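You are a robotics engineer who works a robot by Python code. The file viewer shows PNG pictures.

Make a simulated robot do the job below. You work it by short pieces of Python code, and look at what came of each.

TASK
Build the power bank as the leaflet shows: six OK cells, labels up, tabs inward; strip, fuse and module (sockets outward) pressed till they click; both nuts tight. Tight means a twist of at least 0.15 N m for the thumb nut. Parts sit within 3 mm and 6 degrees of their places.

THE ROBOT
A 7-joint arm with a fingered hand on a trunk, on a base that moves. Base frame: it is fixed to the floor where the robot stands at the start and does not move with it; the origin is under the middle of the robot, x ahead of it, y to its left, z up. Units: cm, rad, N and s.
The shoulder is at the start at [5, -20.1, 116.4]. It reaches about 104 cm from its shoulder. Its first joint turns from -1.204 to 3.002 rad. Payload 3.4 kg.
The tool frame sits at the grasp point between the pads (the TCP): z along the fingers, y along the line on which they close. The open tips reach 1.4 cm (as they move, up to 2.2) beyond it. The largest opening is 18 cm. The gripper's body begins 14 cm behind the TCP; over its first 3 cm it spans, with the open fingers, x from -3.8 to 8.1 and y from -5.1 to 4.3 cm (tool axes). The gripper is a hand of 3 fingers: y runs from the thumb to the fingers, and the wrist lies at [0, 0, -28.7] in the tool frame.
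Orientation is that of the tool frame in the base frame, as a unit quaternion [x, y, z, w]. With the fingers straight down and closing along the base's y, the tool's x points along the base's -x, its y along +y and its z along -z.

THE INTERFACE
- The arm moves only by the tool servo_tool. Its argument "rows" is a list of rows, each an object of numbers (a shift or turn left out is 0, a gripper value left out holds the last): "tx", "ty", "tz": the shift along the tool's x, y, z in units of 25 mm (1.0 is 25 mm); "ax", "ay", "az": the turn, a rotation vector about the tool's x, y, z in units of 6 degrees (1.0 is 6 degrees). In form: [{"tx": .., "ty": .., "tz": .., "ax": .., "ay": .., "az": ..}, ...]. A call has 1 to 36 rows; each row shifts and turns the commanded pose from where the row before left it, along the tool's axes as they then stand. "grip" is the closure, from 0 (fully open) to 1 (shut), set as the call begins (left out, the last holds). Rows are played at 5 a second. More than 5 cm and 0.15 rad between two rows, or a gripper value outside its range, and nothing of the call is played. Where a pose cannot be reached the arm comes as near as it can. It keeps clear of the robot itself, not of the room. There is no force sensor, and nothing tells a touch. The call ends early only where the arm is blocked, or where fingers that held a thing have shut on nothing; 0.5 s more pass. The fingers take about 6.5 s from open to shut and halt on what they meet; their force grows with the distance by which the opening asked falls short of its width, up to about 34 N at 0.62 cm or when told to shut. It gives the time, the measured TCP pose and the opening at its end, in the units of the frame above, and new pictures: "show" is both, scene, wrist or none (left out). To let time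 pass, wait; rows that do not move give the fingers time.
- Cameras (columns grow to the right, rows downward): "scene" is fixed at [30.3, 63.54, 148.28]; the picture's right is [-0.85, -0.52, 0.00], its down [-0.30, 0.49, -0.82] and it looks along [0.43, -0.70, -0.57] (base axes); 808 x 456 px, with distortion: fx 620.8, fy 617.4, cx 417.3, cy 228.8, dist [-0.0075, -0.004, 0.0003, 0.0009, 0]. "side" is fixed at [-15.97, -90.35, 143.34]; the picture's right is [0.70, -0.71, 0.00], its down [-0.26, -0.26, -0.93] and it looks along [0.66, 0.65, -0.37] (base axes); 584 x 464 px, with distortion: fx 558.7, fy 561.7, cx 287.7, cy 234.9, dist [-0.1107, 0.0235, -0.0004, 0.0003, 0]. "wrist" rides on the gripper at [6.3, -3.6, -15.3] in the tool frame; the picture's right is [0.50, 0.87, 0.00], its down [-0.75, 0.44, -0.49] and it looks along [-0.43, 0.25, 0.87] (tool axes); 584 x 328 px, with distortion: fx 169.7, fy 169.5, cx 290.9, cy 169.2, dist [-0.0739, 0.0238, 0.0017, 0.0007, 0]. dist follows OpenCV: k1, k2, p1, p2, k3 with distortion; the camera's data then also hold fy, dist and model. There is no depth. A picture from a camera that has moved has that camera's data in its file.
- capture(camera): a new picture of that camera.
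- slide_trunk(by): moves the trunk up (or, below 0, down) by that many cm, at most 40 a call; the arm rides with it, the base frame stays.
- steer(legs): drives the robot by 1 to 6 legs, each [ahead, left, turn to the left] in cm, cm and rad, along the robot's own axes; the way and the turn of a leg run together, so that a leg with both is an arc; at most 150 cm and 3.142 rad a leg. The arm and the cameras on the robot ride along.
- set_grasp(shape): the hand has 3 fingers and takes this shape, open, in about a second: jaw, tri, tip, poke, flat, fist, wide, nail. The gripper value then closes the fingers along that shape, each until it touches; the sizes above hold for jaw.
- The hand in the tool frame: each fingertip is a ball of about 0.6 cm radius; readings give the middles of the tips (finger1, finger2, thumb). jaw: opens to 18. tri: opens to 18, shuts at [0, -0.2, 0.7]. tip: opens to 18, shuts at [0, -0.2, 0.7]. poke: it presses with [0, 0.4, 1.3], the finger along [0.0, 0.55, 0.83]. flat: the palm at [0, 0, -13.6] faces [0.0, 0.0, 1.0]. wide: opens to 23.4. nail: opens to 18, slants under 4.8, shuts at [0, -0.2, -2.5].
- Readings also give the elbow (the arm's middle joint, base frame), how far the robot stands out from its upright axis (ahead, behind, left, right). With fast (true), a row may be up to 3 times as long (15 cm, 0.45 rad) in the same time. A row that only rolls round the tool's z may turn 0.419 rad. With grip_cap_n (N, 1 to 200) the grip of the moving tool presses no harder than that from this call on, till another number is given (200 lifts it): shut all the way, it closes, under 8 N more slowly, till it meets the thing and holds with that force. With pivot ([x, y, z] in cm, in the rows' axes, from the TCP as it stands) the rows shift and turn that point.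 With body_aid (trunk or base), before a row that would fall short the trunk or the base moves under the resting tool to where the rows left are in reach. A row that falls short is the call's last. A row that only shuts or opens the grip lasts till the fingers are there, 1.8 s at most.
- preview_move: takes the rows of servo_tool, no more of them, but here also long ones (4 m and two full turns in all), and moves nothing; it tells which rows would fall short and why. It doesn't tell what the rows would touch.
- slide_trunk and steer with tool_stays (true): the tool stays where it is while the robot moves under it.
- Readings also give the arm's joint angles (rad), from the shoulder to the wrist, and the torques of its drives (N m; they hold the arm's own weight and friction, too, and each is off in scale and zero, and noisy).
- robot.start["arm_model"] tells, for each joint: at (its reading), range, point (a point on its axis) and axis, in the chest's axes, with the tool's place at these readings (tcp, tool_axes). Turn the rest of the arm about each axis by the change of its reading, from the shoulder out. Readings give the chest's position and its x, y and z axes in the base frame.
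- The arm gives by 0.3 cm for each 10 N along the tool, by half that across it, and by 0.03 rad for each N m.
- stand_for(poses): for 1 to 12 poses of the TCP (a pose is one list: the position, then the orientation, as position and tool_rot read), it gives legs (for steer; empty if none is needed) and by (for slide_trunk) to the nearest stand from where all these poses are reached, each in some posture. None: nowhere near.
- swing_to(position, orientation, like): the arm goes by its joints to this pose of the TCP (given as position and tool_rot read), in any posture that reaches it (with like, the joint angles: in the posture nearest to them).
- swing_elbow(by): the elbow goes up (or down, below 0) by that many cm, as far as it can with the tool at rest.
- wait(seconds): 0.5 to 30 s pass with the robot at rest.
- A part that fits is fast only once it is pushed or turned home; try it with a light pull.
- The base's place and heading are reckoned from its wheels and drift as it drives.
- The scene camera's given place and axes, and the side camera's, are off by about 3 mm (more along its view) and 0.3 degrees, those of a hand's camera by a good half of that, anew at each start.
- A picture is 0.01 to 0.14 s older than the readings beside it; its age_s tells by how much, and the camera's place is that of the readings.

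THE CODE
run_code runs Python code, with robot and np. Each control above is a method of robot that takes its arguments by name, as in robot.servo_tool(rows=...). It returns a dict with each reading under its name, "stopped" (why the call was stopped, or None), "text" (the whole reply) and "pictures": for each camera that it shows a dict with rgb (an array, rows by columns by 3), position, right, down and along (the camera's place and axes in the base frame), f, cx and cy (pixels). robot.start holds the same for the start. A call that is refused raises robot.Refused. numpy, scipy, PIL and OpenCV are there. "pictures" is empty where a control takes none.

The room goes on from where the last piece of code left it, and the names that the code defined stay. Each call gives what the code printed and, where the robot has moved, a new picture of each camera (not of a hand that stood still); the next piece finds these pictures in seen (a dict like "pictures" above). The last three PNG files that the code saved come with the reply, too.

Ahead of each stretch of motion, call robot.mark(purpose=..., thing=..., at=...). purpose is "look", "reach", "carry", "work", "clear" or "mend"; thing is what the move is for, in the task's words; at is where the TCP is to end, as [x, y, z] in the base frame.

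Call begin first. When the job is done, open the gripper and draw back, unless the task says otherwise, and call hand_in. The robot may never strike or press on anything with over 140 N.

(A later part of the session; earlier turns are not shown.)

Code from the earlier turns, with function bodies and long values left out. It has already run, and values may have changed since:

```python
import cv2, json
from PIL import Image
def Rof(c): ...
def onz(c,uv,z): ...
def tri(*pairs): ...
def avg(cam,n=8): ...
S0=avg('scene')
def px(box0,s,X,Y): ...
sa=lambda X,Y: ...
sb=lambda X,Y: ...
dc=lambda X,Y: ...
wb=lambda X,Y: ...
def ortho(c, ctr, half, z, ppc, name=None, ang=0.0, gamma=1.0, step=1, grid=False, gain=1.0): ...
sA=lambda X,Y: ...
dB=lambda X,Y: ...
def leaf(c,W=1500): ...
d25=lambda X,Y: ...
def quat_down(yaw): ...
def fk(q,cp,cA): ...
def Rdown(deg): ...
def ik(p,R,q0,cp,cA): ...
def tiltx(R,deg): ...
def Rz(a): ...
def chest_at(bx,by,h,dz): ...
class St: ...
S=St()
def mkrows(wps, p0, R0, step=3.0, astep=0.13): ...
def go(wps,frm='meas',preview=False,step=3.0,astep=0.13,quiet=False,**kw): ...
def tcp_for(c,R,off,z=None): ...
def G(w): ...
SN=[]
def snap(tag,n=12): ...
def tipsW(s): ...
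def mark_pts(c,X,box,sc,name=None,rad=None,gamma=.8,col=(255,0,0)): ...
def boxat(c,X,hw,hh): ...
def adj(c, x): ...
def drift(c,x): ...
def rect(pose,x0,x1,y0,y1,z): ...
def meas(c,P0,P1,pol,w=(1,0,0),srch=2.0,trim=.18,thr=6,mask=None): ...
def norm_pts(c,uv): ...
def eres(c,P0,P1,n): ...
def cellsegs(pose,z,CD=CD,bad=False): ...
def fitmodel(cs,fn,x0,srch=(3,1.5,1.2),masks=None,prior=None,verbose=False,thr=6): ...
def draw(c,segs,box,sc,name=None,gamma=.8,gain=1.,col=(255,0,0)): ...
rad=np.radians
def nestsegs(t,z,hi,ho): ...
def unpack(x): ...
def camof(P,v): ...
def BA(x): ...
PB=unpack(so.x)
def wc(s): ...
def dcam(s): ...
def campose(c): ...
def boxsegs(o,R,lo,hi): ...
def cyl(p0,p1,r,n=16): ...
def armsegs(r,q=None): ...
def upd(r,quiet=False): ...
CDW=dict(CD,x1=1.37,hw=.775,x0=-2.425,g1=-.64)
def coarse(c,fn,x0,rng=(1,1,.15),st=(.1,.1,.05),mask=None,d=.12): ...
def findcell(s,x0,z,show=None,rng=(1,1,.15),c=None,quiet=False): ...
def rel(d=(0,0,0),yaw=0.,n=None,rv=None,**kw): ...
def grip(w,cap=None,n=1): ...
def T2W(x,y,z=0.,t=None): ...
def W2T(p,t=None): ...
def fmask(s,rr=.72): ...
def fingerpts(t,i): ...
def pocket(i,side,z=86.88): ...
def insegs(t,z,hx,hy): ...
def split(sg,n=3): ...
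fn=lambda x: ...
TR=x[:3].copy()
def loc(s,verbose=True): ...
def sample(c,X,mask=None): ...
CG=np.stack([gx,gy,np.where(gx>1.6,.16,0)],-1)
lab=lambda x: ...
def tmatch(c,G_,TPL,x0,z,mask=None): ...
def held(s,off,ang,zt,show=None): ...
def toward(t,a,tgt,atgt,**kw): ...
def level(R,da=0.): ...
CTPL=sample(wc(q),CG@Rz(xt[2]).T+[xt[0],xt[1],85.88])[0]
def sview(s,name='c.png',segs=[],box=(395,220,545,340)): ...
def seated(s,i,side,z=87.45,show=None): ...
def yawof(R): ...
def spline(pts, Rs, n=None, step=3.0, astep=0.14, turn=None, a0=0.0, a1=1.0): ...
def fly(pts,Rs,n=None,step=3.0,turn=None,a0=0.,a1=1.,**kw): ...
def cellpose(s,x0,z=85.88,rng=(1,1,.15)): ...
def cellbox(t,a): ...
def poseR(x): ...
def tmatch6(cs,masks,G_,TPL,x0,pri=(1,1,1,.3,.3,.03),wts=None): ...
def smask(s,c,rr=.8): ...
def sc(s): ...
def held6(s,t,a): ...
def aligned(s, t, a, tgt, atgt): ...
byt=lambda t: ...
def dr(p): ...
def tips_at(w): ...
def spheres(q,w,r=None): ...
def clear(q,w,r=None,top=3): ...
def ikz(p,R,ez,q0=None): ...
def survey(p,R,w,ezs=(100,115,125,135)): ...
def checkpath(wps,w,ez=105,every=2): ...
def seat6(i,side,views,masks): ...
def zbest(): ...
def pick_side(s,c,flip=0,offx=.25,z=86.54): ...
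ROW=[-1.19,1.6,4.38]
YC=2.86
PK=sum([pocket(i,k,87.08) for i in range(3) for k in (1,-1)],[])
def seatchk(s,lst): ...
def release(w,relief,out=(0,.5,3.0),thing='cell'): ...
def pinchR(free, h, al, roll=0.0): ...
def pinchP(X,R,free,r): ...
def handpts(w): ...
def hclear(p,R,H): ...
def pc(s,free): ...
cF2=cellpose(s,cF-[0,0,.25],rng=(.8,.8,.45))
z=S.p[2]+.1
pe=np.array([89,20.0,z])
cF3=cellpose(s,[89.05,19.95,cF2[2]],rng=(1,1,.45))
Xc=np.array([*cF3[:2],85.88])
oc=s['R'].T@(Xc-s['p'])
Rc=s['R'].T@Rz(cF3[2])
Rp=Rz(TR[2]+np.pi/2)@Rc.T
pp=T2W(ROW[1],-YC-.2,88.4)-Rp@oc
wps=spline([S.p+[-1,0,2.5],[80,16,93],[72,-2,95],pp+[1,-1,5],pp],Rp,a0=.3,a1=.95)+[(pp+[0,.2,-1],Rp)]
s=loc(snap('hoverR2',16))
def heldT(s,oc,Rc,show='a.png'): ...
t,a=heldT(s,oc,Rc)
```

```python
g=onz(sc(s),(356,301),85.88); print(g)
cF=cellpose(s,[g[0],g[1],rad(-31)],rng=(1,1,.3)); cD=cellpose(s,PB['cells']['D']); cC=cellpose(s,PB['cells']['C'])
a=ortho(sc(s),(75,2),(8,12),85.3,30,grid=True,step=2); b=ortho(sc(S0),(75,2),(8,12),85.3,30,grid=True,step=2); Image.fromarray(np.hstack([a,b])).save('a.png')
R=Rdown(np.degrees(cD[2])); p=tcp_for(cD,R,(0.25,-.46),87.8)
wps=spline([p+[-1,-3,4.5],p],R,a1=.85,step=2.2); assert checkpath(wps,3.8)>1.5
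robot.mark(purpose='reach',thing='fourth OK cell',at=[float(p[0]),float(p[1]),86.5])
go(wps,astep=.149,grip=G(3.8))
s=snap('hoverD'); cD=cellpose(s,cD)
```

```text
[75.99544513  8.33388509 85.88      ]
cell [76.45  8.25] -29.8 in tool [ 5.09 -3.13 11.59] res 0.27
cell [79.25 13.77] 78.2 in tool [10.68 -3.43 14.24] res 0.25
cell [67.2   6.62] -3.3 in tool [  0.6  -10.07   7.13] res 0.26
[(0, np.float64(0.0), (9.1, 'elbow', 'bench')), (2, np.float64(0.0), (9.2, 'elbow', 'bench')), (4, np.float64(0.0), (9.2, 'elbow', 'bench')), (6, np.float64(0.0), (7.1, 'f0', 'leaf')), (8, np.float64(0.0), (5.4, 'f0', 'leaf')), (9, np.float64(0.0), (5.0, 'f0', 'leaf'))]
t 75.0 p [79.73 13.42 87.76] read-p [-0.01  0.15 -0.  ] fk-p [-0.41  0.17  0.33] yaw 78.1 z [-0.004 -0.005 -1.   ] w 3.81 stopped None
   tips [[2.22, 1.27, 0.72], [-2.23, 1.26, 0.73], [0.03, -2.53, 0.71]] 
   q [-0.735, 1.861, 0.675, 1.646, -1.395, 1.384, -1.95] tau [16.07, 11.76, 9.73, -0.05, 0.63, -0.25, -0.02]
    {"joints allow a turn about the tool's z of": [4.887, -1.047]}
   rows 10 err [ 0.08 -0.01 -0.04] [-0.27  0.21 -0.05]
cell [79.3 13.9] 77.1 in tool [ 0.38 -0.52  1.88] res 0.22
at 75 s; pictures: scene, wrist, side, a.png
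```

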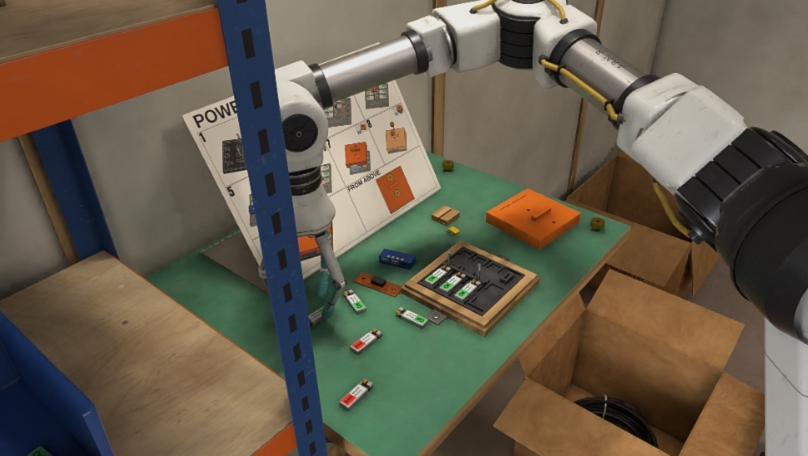

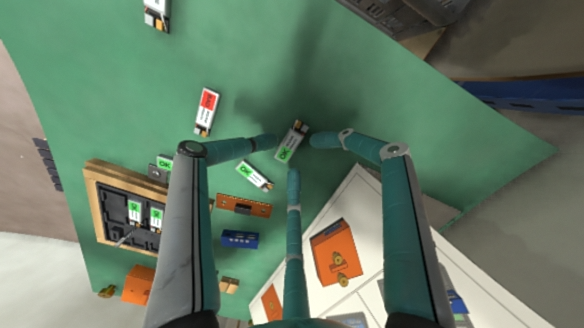

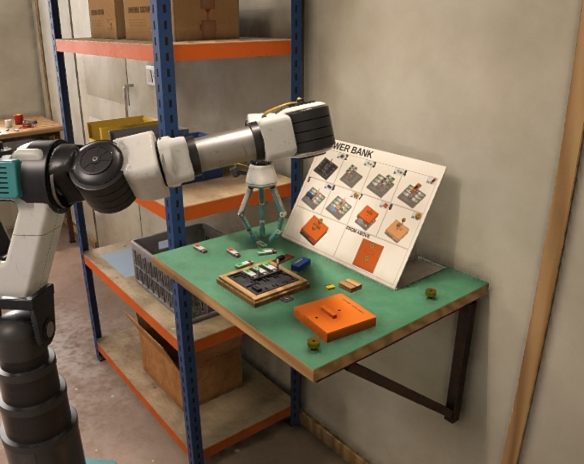

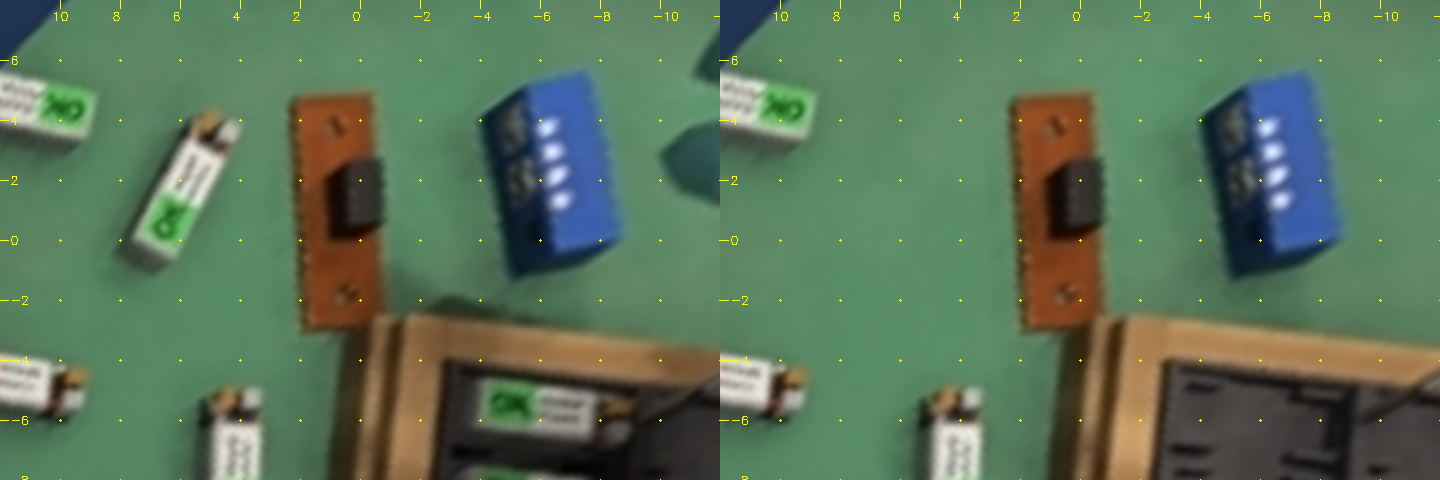

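```python
s,cD=pick_side(s,cD,offx=.2,z=86.45)
grip(0,8)
s=snap('gripD'); cD=cellpose(s,cD); zt=.5*(zbest()+SN[-2]['p'][2])-85.88
o=s['R'].T@(np.r_[cD[:2],85.88]-s['p']); print(zt)
assert 1.5<S.r['grip_width']<2.3
R=Rdown(np.degrees(TR[2])+90); p=tcp_for(T2W(ROW[0],-YC-.6),R,(o[0],-.62),89.2)
robot.mark(purpose='carry',thing='fourth OK cell',at=[float(v) for v in tcp_for(T2W(ROW[0],-YC),R,(o[0],-.62),88.1)])
wps=spline([S.p+[0,0,5],[72,2,94],p+[1,-2,5],p],R,a0=.2,a1=.9); assert checkpath(wps,2.6,every=3)>1.5
go(wps,astep=.149)
s=loc(snap('hoverR1',16)); t,a=held(s,(o[0],-.62),0,zt,'a.png'); held6(s,t,a); sview(s,segs=cellbox(t,a))
```

```text
t 75.9 p [79.68 13.52 86.48] read-p [ 0.05  0.14 -0.06] fk-p [-0.38  0.33  0.33] yaw 77.2 z [ 0.003  0.001 -1.   ] w 3.81 stopped None
   tips [[2.22, 1.27, 0.72], [-2.23, 1.26, 0.73], [0.03, -2.53, 0.71]] 
   q [-0.754, 1.862, 0.665, 1.653, -1.403, 1.344, -1.925] tau [14.87, 12.05, 9.58, -0.74, 0.65, -0.22, -0.04]
    {"joints allow a turn about the tool's z of": [4.887, -1.047]}
   rows 3 err [-0.02 -0.08  0.03] [ 0.04 -0.19  0.1 ]
cell [79.26 13.78] 77.2 in tool [ 0.16 -0.46  0.6 ] res 0.23
t 77.6 p [79.68 13.52 86.49] read-p [ 0.04  0.13 -0.06] fk-p [-0.38  0.32  0.33] yaw 77.1 z [ 0.003  0.001 -1.   ] w 1.86 stopped None
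   tips [[0.65, 0.78, 0.48], [-0.65, 0.83, 0.51], [-0.03, -1.6, 0.7]] 
   q [-0.754, 1.862, 0.665, 1.653, -1.403, 1.344, -1.925] tau [14.64, 12.04, 9.48, -0.37, 0.66, -0.07, -0.01]
    {"joints allow a turn about the tool's z of": [4.887, -1.047]}
cell [79.3  13.69] 76.2 in tool [ 0.09 -0.41  0.61] res 0.22
0.5904491027014558
[(0, np.float64(0.0), (5.2, 'f0', 'leaf')), (3, np.float64(0.0), (8.9, 'f0', 'leaf')), (6, np.float64(0.0), (12.1, 'elbow', 'bench')), (9, np.float64(0.0), (12.4, 'elbow', 'bench')), (12, np.float64(0.0), (10.4, 'elbow', 'bench')), (14, np.float64(0.0), (9.2, 'elbow', 'bench'))]
t 81.1 p [62.32 -7.86 89.38] read-p [-0.01  0.13 -0.06] fk-p [-0.4   0.25  0.22] yaw 83.0 z [-0.001 -0.004 -1.   ] w 1.86 stopped None
   tips [[0.65, 0.78, 0.48], [-0.65, 0.79, 0.46], [-0.03, -1.6, 0.7]] 
   q [-0.901, 0.976, 1.339, 2.21, -1.688, 1.958, -2.236] tau [-0.24, 9.2, 7.92, 1.77, 0.62, -0.18, -0.04]
    {"joints allow a turn about the tool's z of": [5.236, -0.698]}
   rows 15 err [0.04 0.02 0.18] [-0.24  0.04 -0.17]
nest off [0.091 0.102 0.002 0.088] tcp in tray [-0.62 -3.64 89.29]
  in tool [ 0.12 -0.39  0.59] in tray [-1.   -3.52 88.7 ] 89.3 res 0.26
  two views: tray [-1.04 -3.44 88.9 ] yaw 89.1 pitch,roll [ 1.3 -0.2] in tool [ 0.2  -0.42  0.38] 0.38
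at 81 s; pictures: scene, wrist, side, a.png, c.png
```

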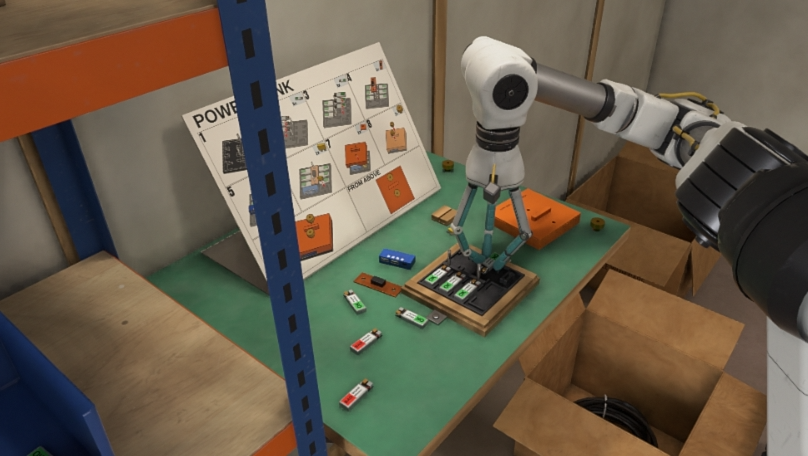

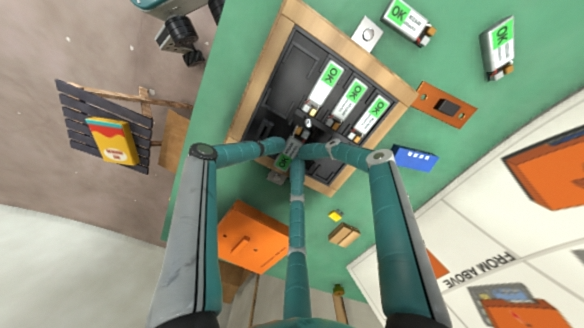

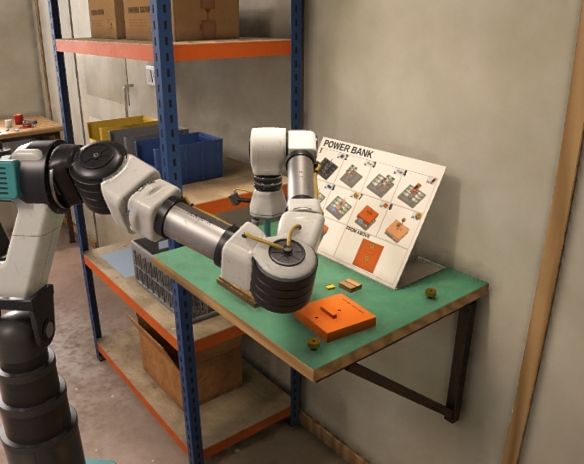

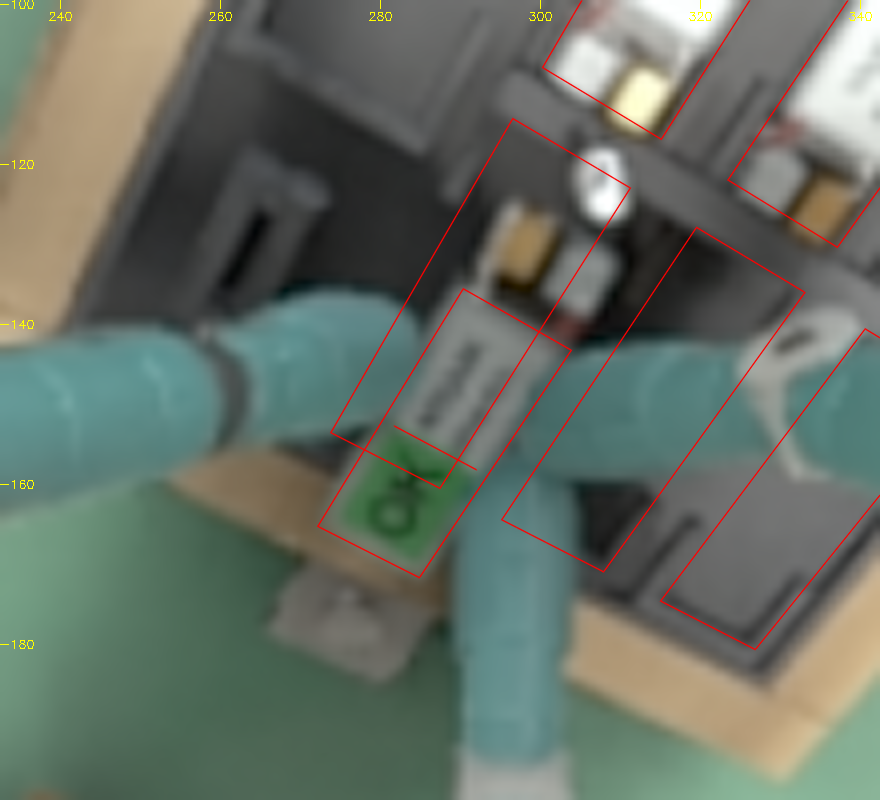

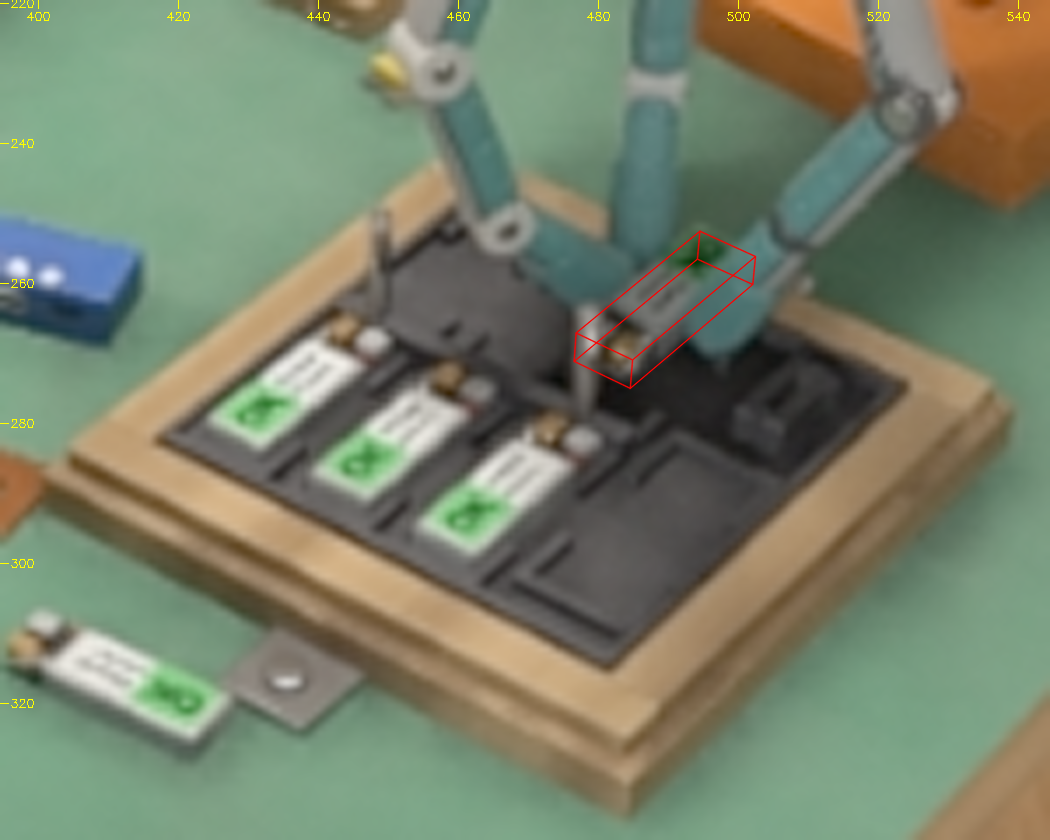

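```python
zt=.52
t,a=held(s,(.12,-.4),0,zt)
p,R=aligned(s,t,a,(ROW[0],-YC,88.05),90); go([(p,R,.4)])
s=loc(snap('preR1',16)); t,a=held(s,(.12,-.4),0,zt)
assert abs(t[0]-ROW[0])<.2 and abs(t[1]+YC)<.2
p,R=aligned(s,t,a,(ROW[0],-YC,87.47),90); go([(p+[0,0,.42],R),(p,R,.22)])
s=loc(snap('inR1',16)); t,a=held(s,(.12,-.4),0,zt,'a.png'); held6(s,t,a); sview(s)
```

```text
in tool [ 0.14 -0.4   0.52] in tray [-1.02 -3.49 88.77] 89.3 res 0.26
move [-0.09  0.65 -0.72] 0.7
t 82.0 p [62.24 -7.19 88.39] read-p [-0.05  0.09  0.12] fk-p [-0.43  0.17  0.34] yaw 84.0 z [-0.001  0.006 -1.   ] w 1.86 stopped None
   tips [[0.65, 0.78, 0.48], [-0.65, 0.79, 0.46], [-0.03, -1.6, 0.7]] 
   q [-0.899, 0.969, 1.311, 2.217, -1.696, 1.93, -2.246] tau [0.25, 9.76, 7.93, 1.69, 0.68, -0.23, -0.05]
    {"joints allow a turn about the tool's z of": [5.236, -0.698]}
   rows 3 err [ 0.01  0.02 -0.27] [ 0.58 -0.    0.2 ]
nest off [ 0.133  0.162  0.001 -0.014] tcp in tray [-0.81 -3.04 88.4 ]
  in tool [ 0.14 -0.4   0.52] in tray [-1.22 -2.91 87.88] 90.6 res 0.4
move [ 0.03  0.04 -0.41] -0.6
t 82.9 p [62.16 -7.14 88.23] read-p [ 0.08  0.07 -0.  ] fk-p [-0.36  0.2   0.28] yaw 83.4 z [ 0.004 -0.    -1.   ] w 1.84 stopped None
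   tips [[0.52, 0.81, 0.37], [-0.66, 0.85, 0.38], [-0.03, -1.6, 0.7]] 
   q [-0.899, 0.972, 1.302, 2.222, -1.705, 1.927, -2.232] tau [-0.2, 9.16, 6.45, 2.38, 0.72, -0.33, 0.04]
    {"joints allow a turn about the tool's z of": [5.236, -0.698]}
   rows 3 err [-0.11  0.    0.26] [-0.37 -0.23  0.02]
nest off [ 0.034  0.139 -0.001  0.018] tcp in tray [-0.79 -2.98 88.21]
  in tool [ 0.09 -0.4   0.52] in tray [-1.19 -2.89 87.69] 90.2 res 0.43
  two views: tray [-1.22 -2.82 87.86] yaw 89.9 pitch,roll [ 0.6 -2.4] in tool [ 0.16 -0.43  0.35] 0.4
at 83 s; pictures: scene, wrist, side, a.png, c.png
```

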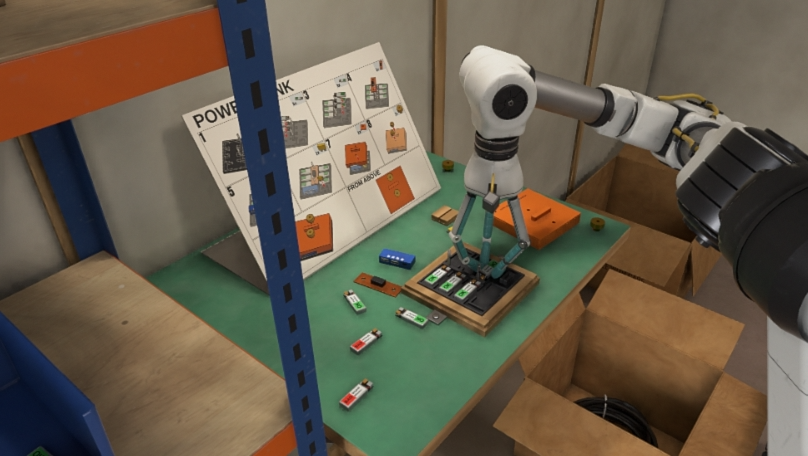

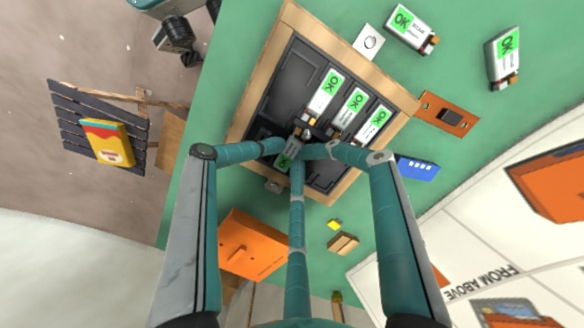

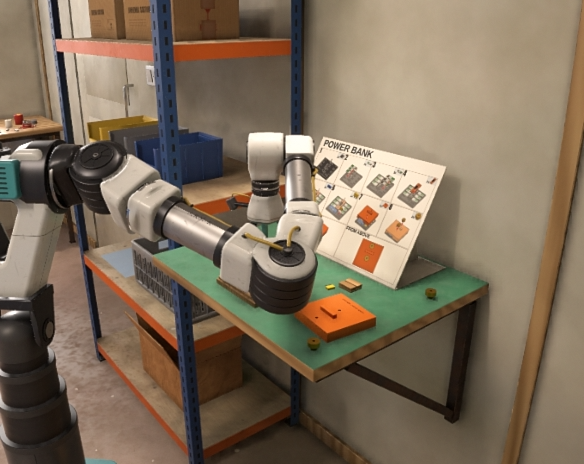

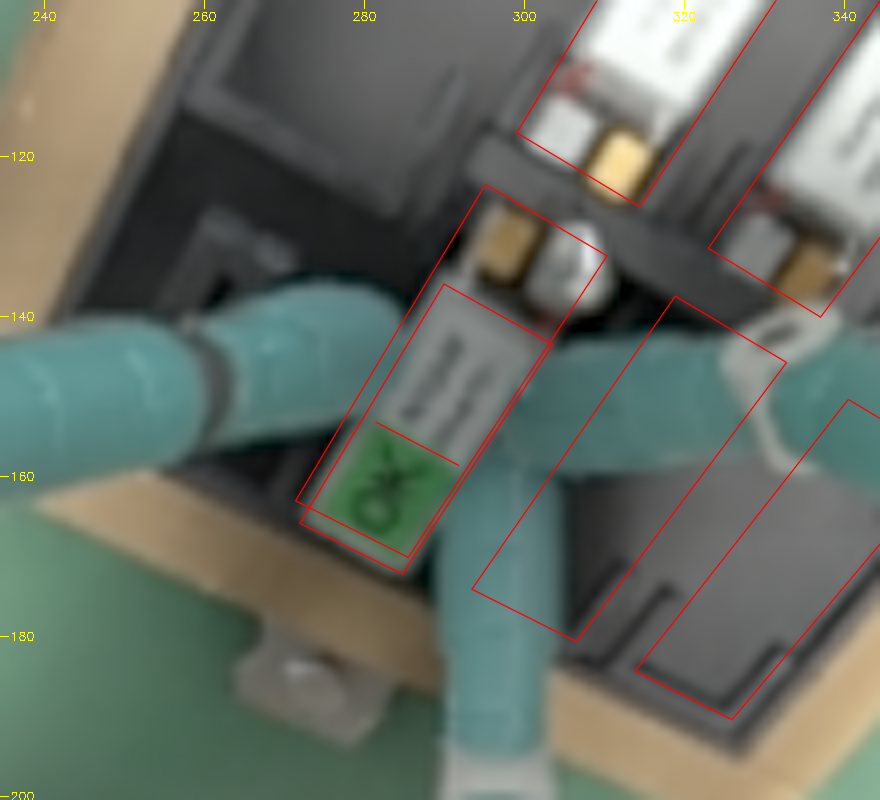

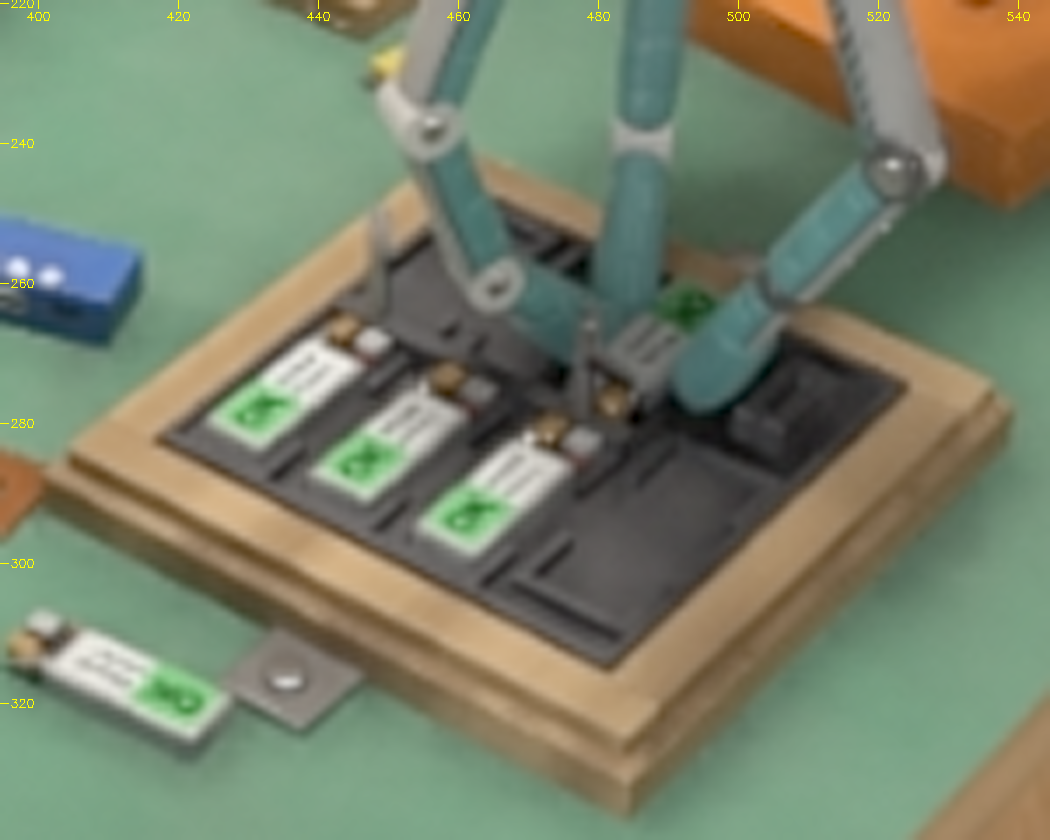

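```python
release(2.5,.22,out=(0,-.5,3.0),thing='fourth OK cell')
s=loc(snap('afterR1',16)); seatchk(s,[(0,1),(0,-1)])
ortho(wc(s),TR,6.5,87.4,60,'a.png',ang=TR[2],gamma=.7,gain=1.3,grid=True)
sview(s)
```

```text
t 85.7 p [62.2  -7.59 91.  ] read-p [-0.   -0.04  0.01] fk-p [-0.35  0.16  0.34] yaw 83.5 z [ 0.003 -0.001 -1.   ] w 2.57 stopped None
   tips [[1.75, 1.01, 0.67], [-1.65, 0.92, 0.71], [-0.02, -1.95, 0.72]] 
   q [-0.883, 0.993, 1.374, 2.21, -1.656, 1.997, -2.229] tau [0.12, 10.21, 8.28, 0.87, 0.72, -0.05, 0.05]
    {"joints allow a turn about the tool's z of": [5.236, -0.698]}
   rows 7 err [ 0.05  0.05 -0.24] [-0.04  0.04  0.08]
nest off [ 0.028  0.172  0.001 -0.023] tcp in tray [-0.69 -3.45 91.02]
0 1 [-1.22  2.92 87.53] [-1.   1.4 -5. ] 0.35
0 -1 [-1.21 -2.82 87.54] [-0.5  0.3  3.4] 0.38
at 86 s; pictures: scene, wrist, side, a.png, c.png
```

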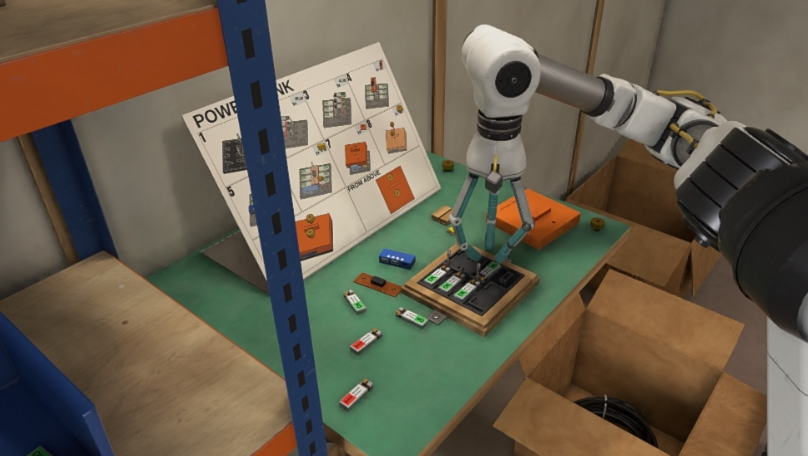

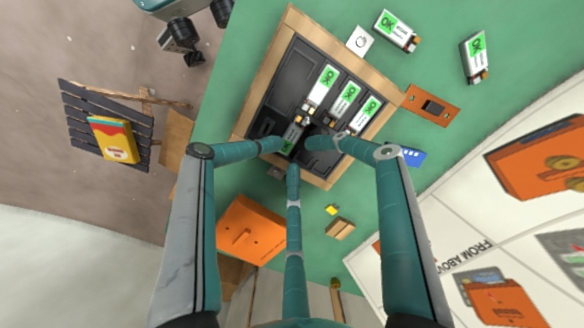

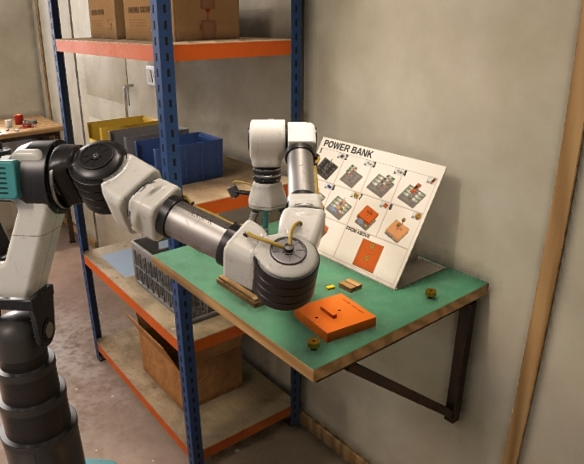

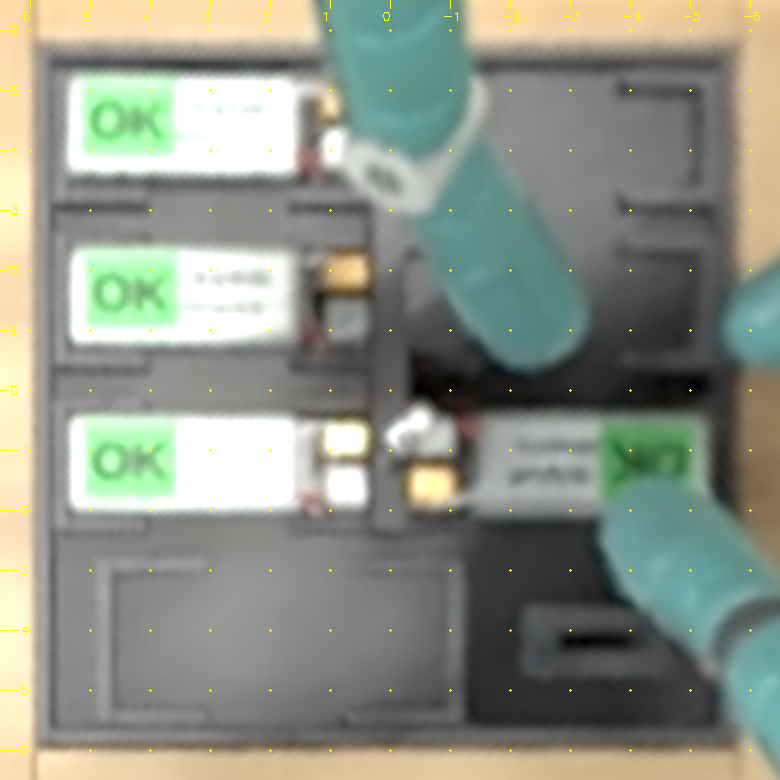

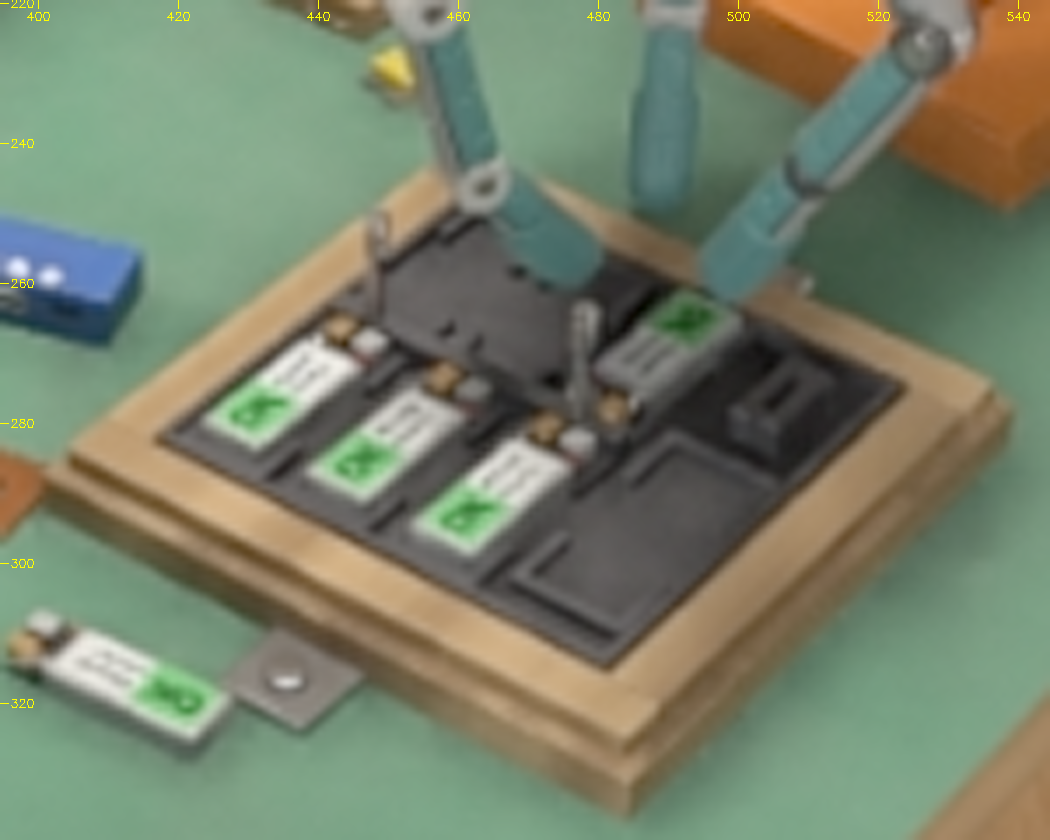

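```python
R=Rdown(np.degrees(cF[2])+90); p=tcp_for(cF,R,(0,1.42),87.8)
robot.mark(purpose='mend',thing='fifth OK cell',at=[float(p[0]),float(p[1]),86.45])
wps=spline([S.p+[.5,-.5,3],[71,3,94],p+[0,0,2.5],p],R,a0=.25,a1=.9); assert checkpath(wps,3.5,every=3)>1.5
go(wps,astep=.149,grip=G(3.4))
s=snap('hoverF2'); cF=cellpose(s,cF)
R=Rdown(np.degrees(cF[2])+90); p=tcp_for(cF,R,(0.02,1.42),S.p[2]-(zbest()-86.48))
go([(p+[0,0,.7],R),(p,R,.4)])
s=snap('atF2'); cF=cellpose(s,cF)
```

```text
[(0, np.float64(0.0), (10.6, 'elbow', 'bench')), (3, np.float64(0.0), (12.3, 'elbow', 'bench')), (6, np.float64(0.0), (11.6, 'elbow', 'bench')), (9, np.float64(0.0), (8.4, 'f0', 'leaf')), (10, np.float64(0.0), (7.6, 'f0', 'leaf'))]
t 88.5 p [75.28  8.83 87.96] read-p [-0.04  0.01  0.13] fk-p [-0.41  0.08  0.36] yaw 60.3 z [-0.004  0.001 -1.   ] w 3.4 stopped None
   tips [[2.03, 1.17, 0.67], [-2.02, 1.18, 0.73], [0.09, -2.31, 0.7]] 
   q [-0.958, 1.621, 1.052, 1.824, -1.55, 1.562, -1.597] tau [11.78, 8.76, 10.19, 1.11, 0.59, -0.29, -0.02]
    {"joints allow a turn about the tool's z of": [4.538, -1.396]}
   rows 11 err [ 0.06 -0.12  0.16] [0.04 0.23 0.04]
cell [76.54  8.43] -28.2 in tool [0.27 1.3  2.07] res 0.26
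t 89.6 p [75.22  9.17 86.42] read-p [0.02 0.08 0.03] fk-p [-0.33  0.21  0.4 ] yaw 61.9 z [-0.002  0.004 -1.   ] w 3.41 stopped None
   tips [[2.03, 1.17, 0.67], [-2.02, 1.18, 0.73], [0.09, -2.31, 0.7]] 
   q [-0.972, 1.63, 1.025, 1.826, -1.559, 1.515, -1.616] tau [11.8, 8.8, 9.62, 0.62, 0.66, -0.22, -0.03]
    {"joints allow a turn about the tool's z of": [4.538, -1.222]}
   rows 3 err [-0.06  0.09  0.01] [0.23 0.09 0.13]
cell [76.47  8.33] -27.2 in tool [-0.15  1.5   0.53] res 0.25
at 90 s; pictures: scene, wrist, side
```

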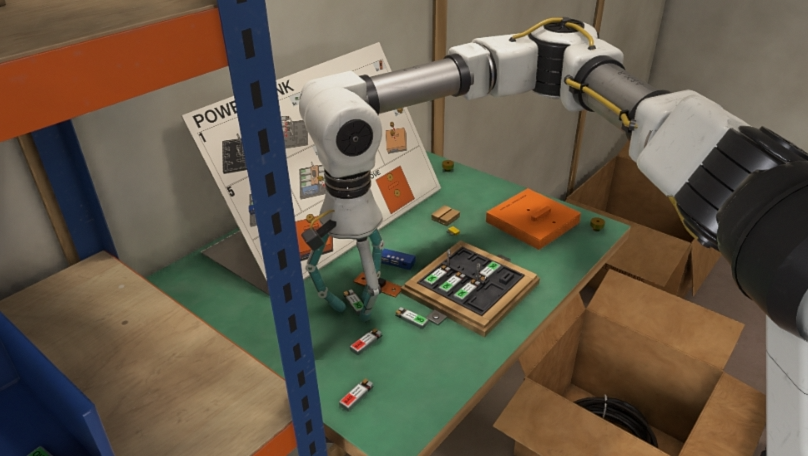

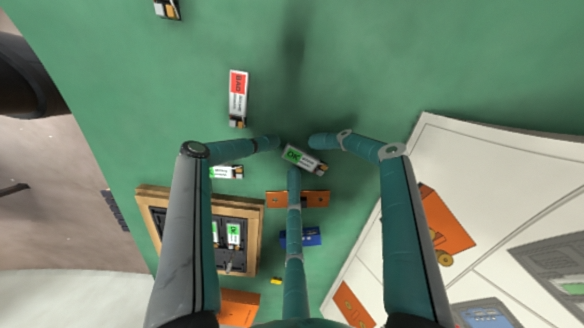

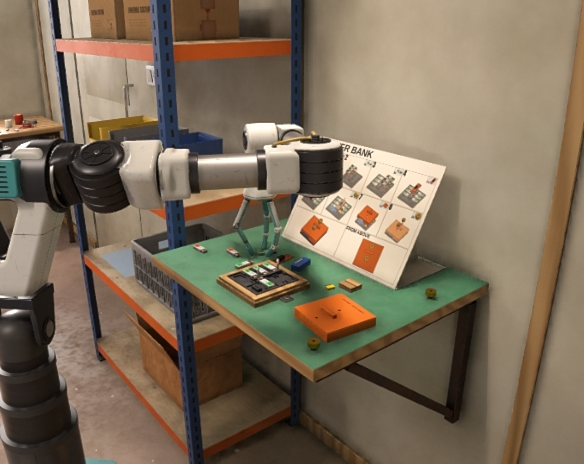

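```python
grip(0.6,8)
s=snap('gripF2'); cF=cellpose(s,cF); o=s['R'].T@(np.r_[cF[:2],85.88]-s['p'])
assert 1.1<S.r['grip_width']<2.0 and 1.5<o[1]<2.3
R=Rdown(np.degrees(TR[2])+180); p=tcp_for(T2W(ROW[1],-YC-.3),R,(0,2.08),89.1)
robot.mark(purpose='carry',thing='fifth OK cell',at=[float(v) for v in tcp_for(T2W(ROW[1],-YC),R,(0,2.08),88.4)])
wps=spline([S.p+[0,0,3.6],[77,-1,89.3],[74,-13,89.5],p+[0,-3.5,.6],p],R,turn=-((yawof(S.R)-yawof(R))%360),a0=.06,a1=.94,n=36)
STUD=[T2W(-1.2,0),T2W(4.4,0)]
print(min(np.linalg.norm((w[0]+w[1]@np.array(x)-st)[:2]) for w in wps[:-6] for st in STUD for x in ([0,4.6,0],[3,2,0],[-3,2,0],[0,-3.5,0])))
assert checkpath(wps,2,every=4)>1.5
go(wps,astep=.149)
s=loc(snap('hoverR2b',16)); t,a=held(s,(0,2.08),-90,.53,'a.png'); held6(s,t,a); sview(s,segs=cellbox(t,a)); seatchk(s,[(0,1),(1,1),(2,1),(0,-1)])
```

```text
t 91.0 p [75.22  9.17 86.41] read-p [0.02 0.07 0.02] fk-p [-0.34  0.21  0.42] yaw 61.9 z [-0.001  0.004 -1.   ] w 1.32 stopped None
   tips [[1.16, 0.53, 0.66], [-1.22, 0.47, 0.57], [0.0, -0.66, 0.5]] 
   q [-0.972, 1.63, 1.025, 1.826, -1.559, 1.515, -1.616] tau [12.18, 8.63, 9.93, 0.96, 0.71, -0.17, -0.01]
    {"joints allow a turn about the tool's z of": [4.538, -1.222]}
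cell [77.22  8.17] -26.5 in tool [0.06 2.24 0.52] res 0.26
4.753941580479333
[(0, np.float64(0.0), (7.7, 'f0', 'leaf')), (4, np.float64(0.0), (7.8, 'f0', 'leaf')), (8, np.float64(0.0), (7.1, 'f0', 'leaf')), (12, np.float64(0.0), (7.1, 'f0', 'leaf')), (16, np.float64(0.0), (6.9, 'f2', 'leaf')), (20, np.float64(0.0), (6.8, 'f2', 'leaf')), (24, np.float64(0.0), (9.1, 'elbow', 'bench')), (28, np.float64(0.0), (9.1, 'elbow', 'bench')), (32, np.float64(0.0), (9.1, 'elbow', 'bench')), (35, np.float64(0.0), (9.2, 'elbow', 'bench'))]
t 98.7 p [64.22 -9.76 89.2 ] read-p [-0.08  0.05 -0.04] fk-p [-0.49  0.18  0.26] yaw 172.9 z [-0.002 -0.002 -1.   ] w 1.39 stopped None
   tips [[1.07, 0.61, 0.6], [-1.35, 0.65, 0.74], [0.0, -0.66, 0.5]] 
   q [-0.883, 0.963, 1.342, 2.135, -1.721, 1.967, 2.384] tau [0.54, 10.76, 8.35, 1.96, 0.73, 0.01, -0.03]
    {"joints allow a turn about the tool's z of": [0.524, -5.411]}
   rows 36 err [-0.02  0.05  0.1 ] [-0.14  0.11 -0.3 ]
nest off [-0.028  0.159  0.001  0.095] tcp in tray [ 1.62 -5.35 89.11]
  in tool [0.05 2.28 0.53] in tray [ 1.59 -3.07 88.57] 93.0 res 0.28
  two views: tray [ 1.57 -3.02 88.67] yaw 89.6 pitch,roll [8.2 0.5] in tool [0.07 2.33 0.43] 0.25
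Traceback (most recent call last):
  File "code64", line 12, in <module>
    s=loc(snap('hoverR2b',16)); t,a=held(s,(0,2.08),-90,.53,'a.png'); held6(s,t,a); sview(s,segs=cellbox(t,a)); seatchk(s,[(0,1),(1,1),(2,1),(0,-1)])
                                                                                                                ~~~~~~~^^^^^^^^^^^^^^^^^^^^^^^^^^^^^^
  File "code47", line 10, in seatchk
    for i,k in lst: seat6(i,k,[wc(s),sc(s)],[fmask(s),smask(s,sc(s))])
                    ~~~~~^^^^^^^^^^^^^^^^^^^^^^^^^^^^^^^^^^^^^^^^^^^^^
  File "code44", line 4, in seat6
    x,e=tmatch6(views,masks,CG,CTPL,[*T2W(ROW[i],side*YC,87.45),TR[2]-side*np.pi/2,0,0],pri=(1,1,1,.3,.3,.1)); print(i,side,W2T(x[:3]).round(2),np.degrees(x[3:]-[TR[2]-side*np.pi/2,0,0]).round(1),round(e,2))
        ~~~~~~~^^^^^^^^^^^^^^^^^^^^^^^^^^^^^^^^^^^^^^^^^^^^^^^^^^^^^^^^^^^^^^^^^^^^^^^^^^^^^^^^^^^^^^^^^^^^^^
  File "code35", line 7, in tmatch6
    kn=np.linspace(u.min(),u.max(),5); B=np.stack([np.maximum(0,1-np.abs(u-k)/(kn[1]-kn[0])) for k in kn],1)
                   ~~~~~^^
ValueError: zero-size array to reduction operation minimum which has no identity
at 99 s; pictures: scene, wrist, side, a.png, c.png
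```

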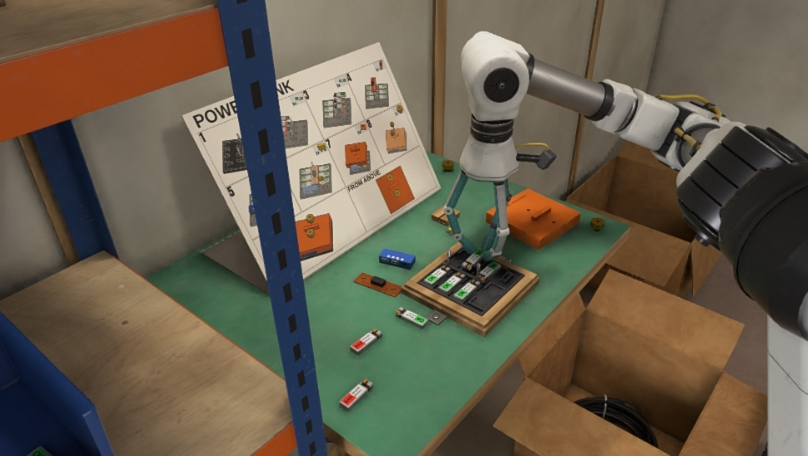

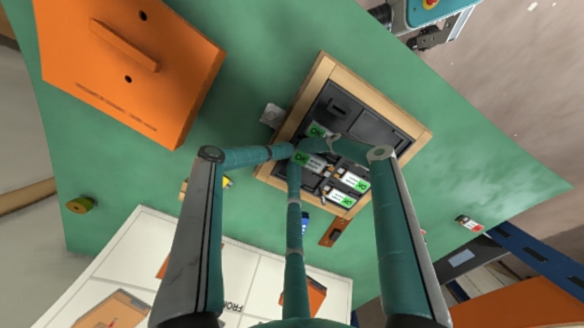

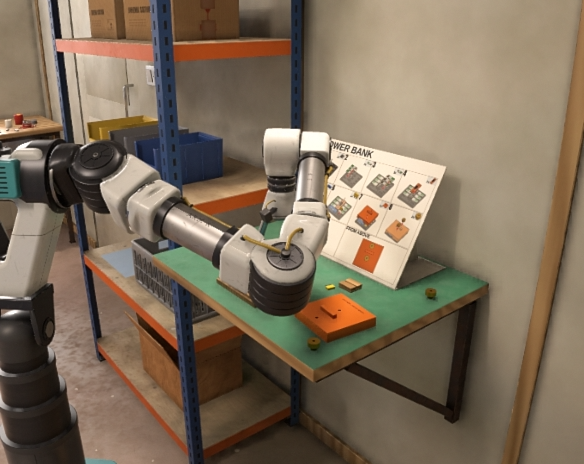

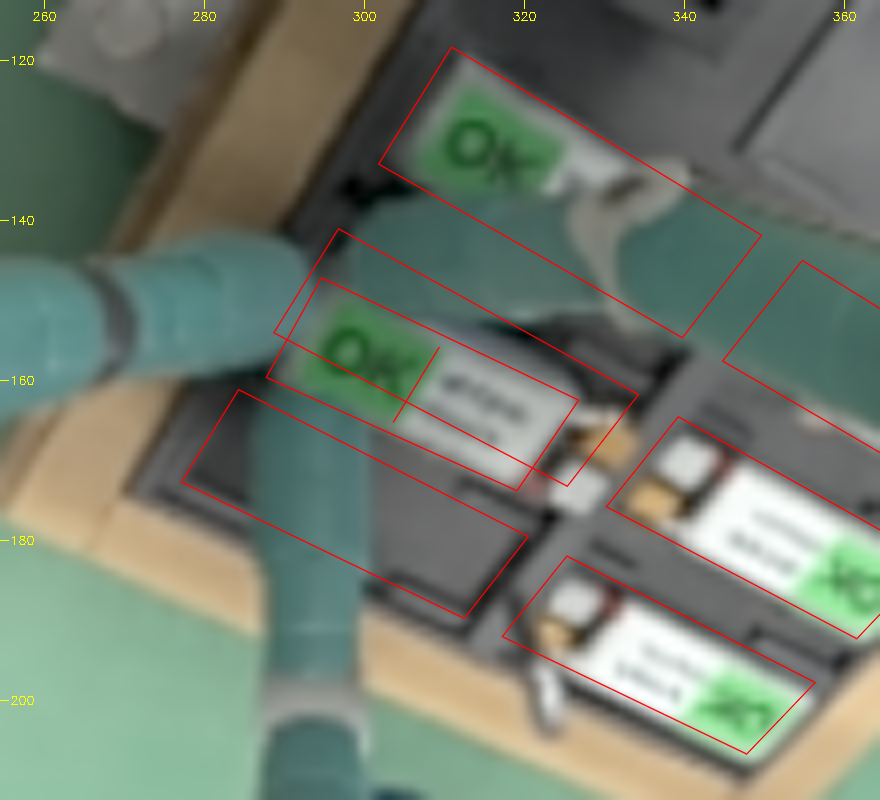

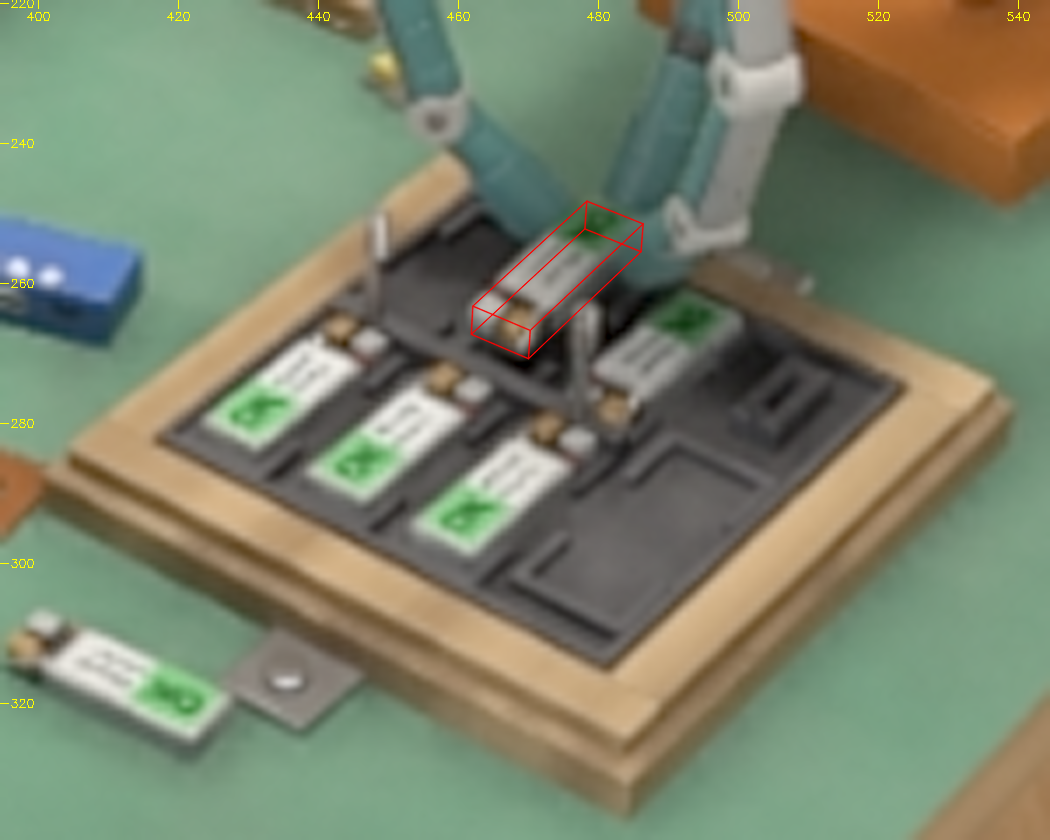

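```python
def seatchk(s,lst):
    for i,k in lst:
        try: seat6(i,k,[wc(s),sc(s)],[fmask(s),smask(s,sc(s))])
        except Exception as e: print(i,k,'hidden')
def trayshift(s,ref,ctr=(1.6,2.9),half=(3.8,2.4),z=87.4):
    A=[ortho(sc(q),T2W(*ctr),half,z,20,ang=TR[2],step=0).astype(np.float32).mean(2) for q in (ref,s)]
    A=[np.log(a+20) for a in A]
    cc,M=cv2.findTransformECC(A[0],A[1],np.eye(2,3,dtype=np.float32),cv2.MOTION_TRANSLATION,(3,100,1e-5),None,3)
    return np.array([-M[1,2],-M[0,2]])/20,round(cc,3)
for tg in ('hoverF','hoverR1','inR1','afterR1','hoverR2b'): print(tg,trayshift(byt(tg),byt('hoverR2')))
dT=trayshift(s,byt('hoverR1'))[0]
t=np.array([1.58,-3.04,88.6]); a=90.2
p,R=aligned(s,t,a,(ROW[1]+dT[0]*.7-.02,-YC+.04+dT[1]*.7,87.98),90); go([(p,R,.33)])
s=loc(snap('preR2',16)); t,a=held(s,(0,2.28),-88,.53,'a.png'); x6=held6(s,t,a); sview(s,segs=cellbox(t,a)); seatchk(s,[(1,1),(2,1),(0,-1)])
```

```text
hoverF (array([0.00067761, 0.00330028], dtype=float32), 0.956)
hoverR1 (array([ 0.03632299, -0.02431477], dtype=float32), 0.863)
inR1 (array([0.03328313, 0.00778422], dtype=float32), 0.933)
afterR1 (array([0.08458129, 0.05121596], dtype=float32), 0.938)
hoverR2b (array([0.0886914 , 0.03929041], dtype=float32), 0.938)
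move [ 0.06  0.25 -0.62] -0.2
t 99.7 p [64.2  -9.49 88.51] read-p [-0.12  0.07  0.04] fk-p [-0.55  0.18  0.25] yaw 173.0 z [-0.002  0.    -1.   ] w 1.38 stopped None
   tips [[1.07, 0.61, 0.6], [-1.35, 0.65, 0.74], [0.0, -0.66, 0.5]] 
   q [-0.883, 0.96, 1.321, 2.14, -1.73, 1.951, 2.389] tau [0.03, 10.05, 8.17, 2.51, 0.84, -0.59, 0.02]
    {"joints allow a turn about the tool's z of": [0.524, -5.411]}
   rows 3 err [-0.07  0.02 -0.07] [ 0.14 -0.02  0.24]
nest off [-0.009  0.125  0.001  0.073] tcp in tray [ 1.55 -5.05 88.44]
  in tool [-0.01  2.3   0.53] in tray [ 1.57 -2.75 87.91] 90.9 res 0.24
  two views: tray [ 1.51 -2.77 88.12] yaw 88.3 pitch,roll [6.4 1.7] in tool [0.05 2.27 0.31] 0.28
1 1 [ 1.57  2.87 87.49] [-1.   2.2 -3.7] 0.3
2 1 [ 4.41  2.88 87.45] [-0.5  1.8 -4.4] 0.35
0 -1 [-1.19 -2.82 87.53] [-1.3  2.3  3. ] 0.36
at 100 s; pictures: scene, wrist, side, a.png, c.png
```

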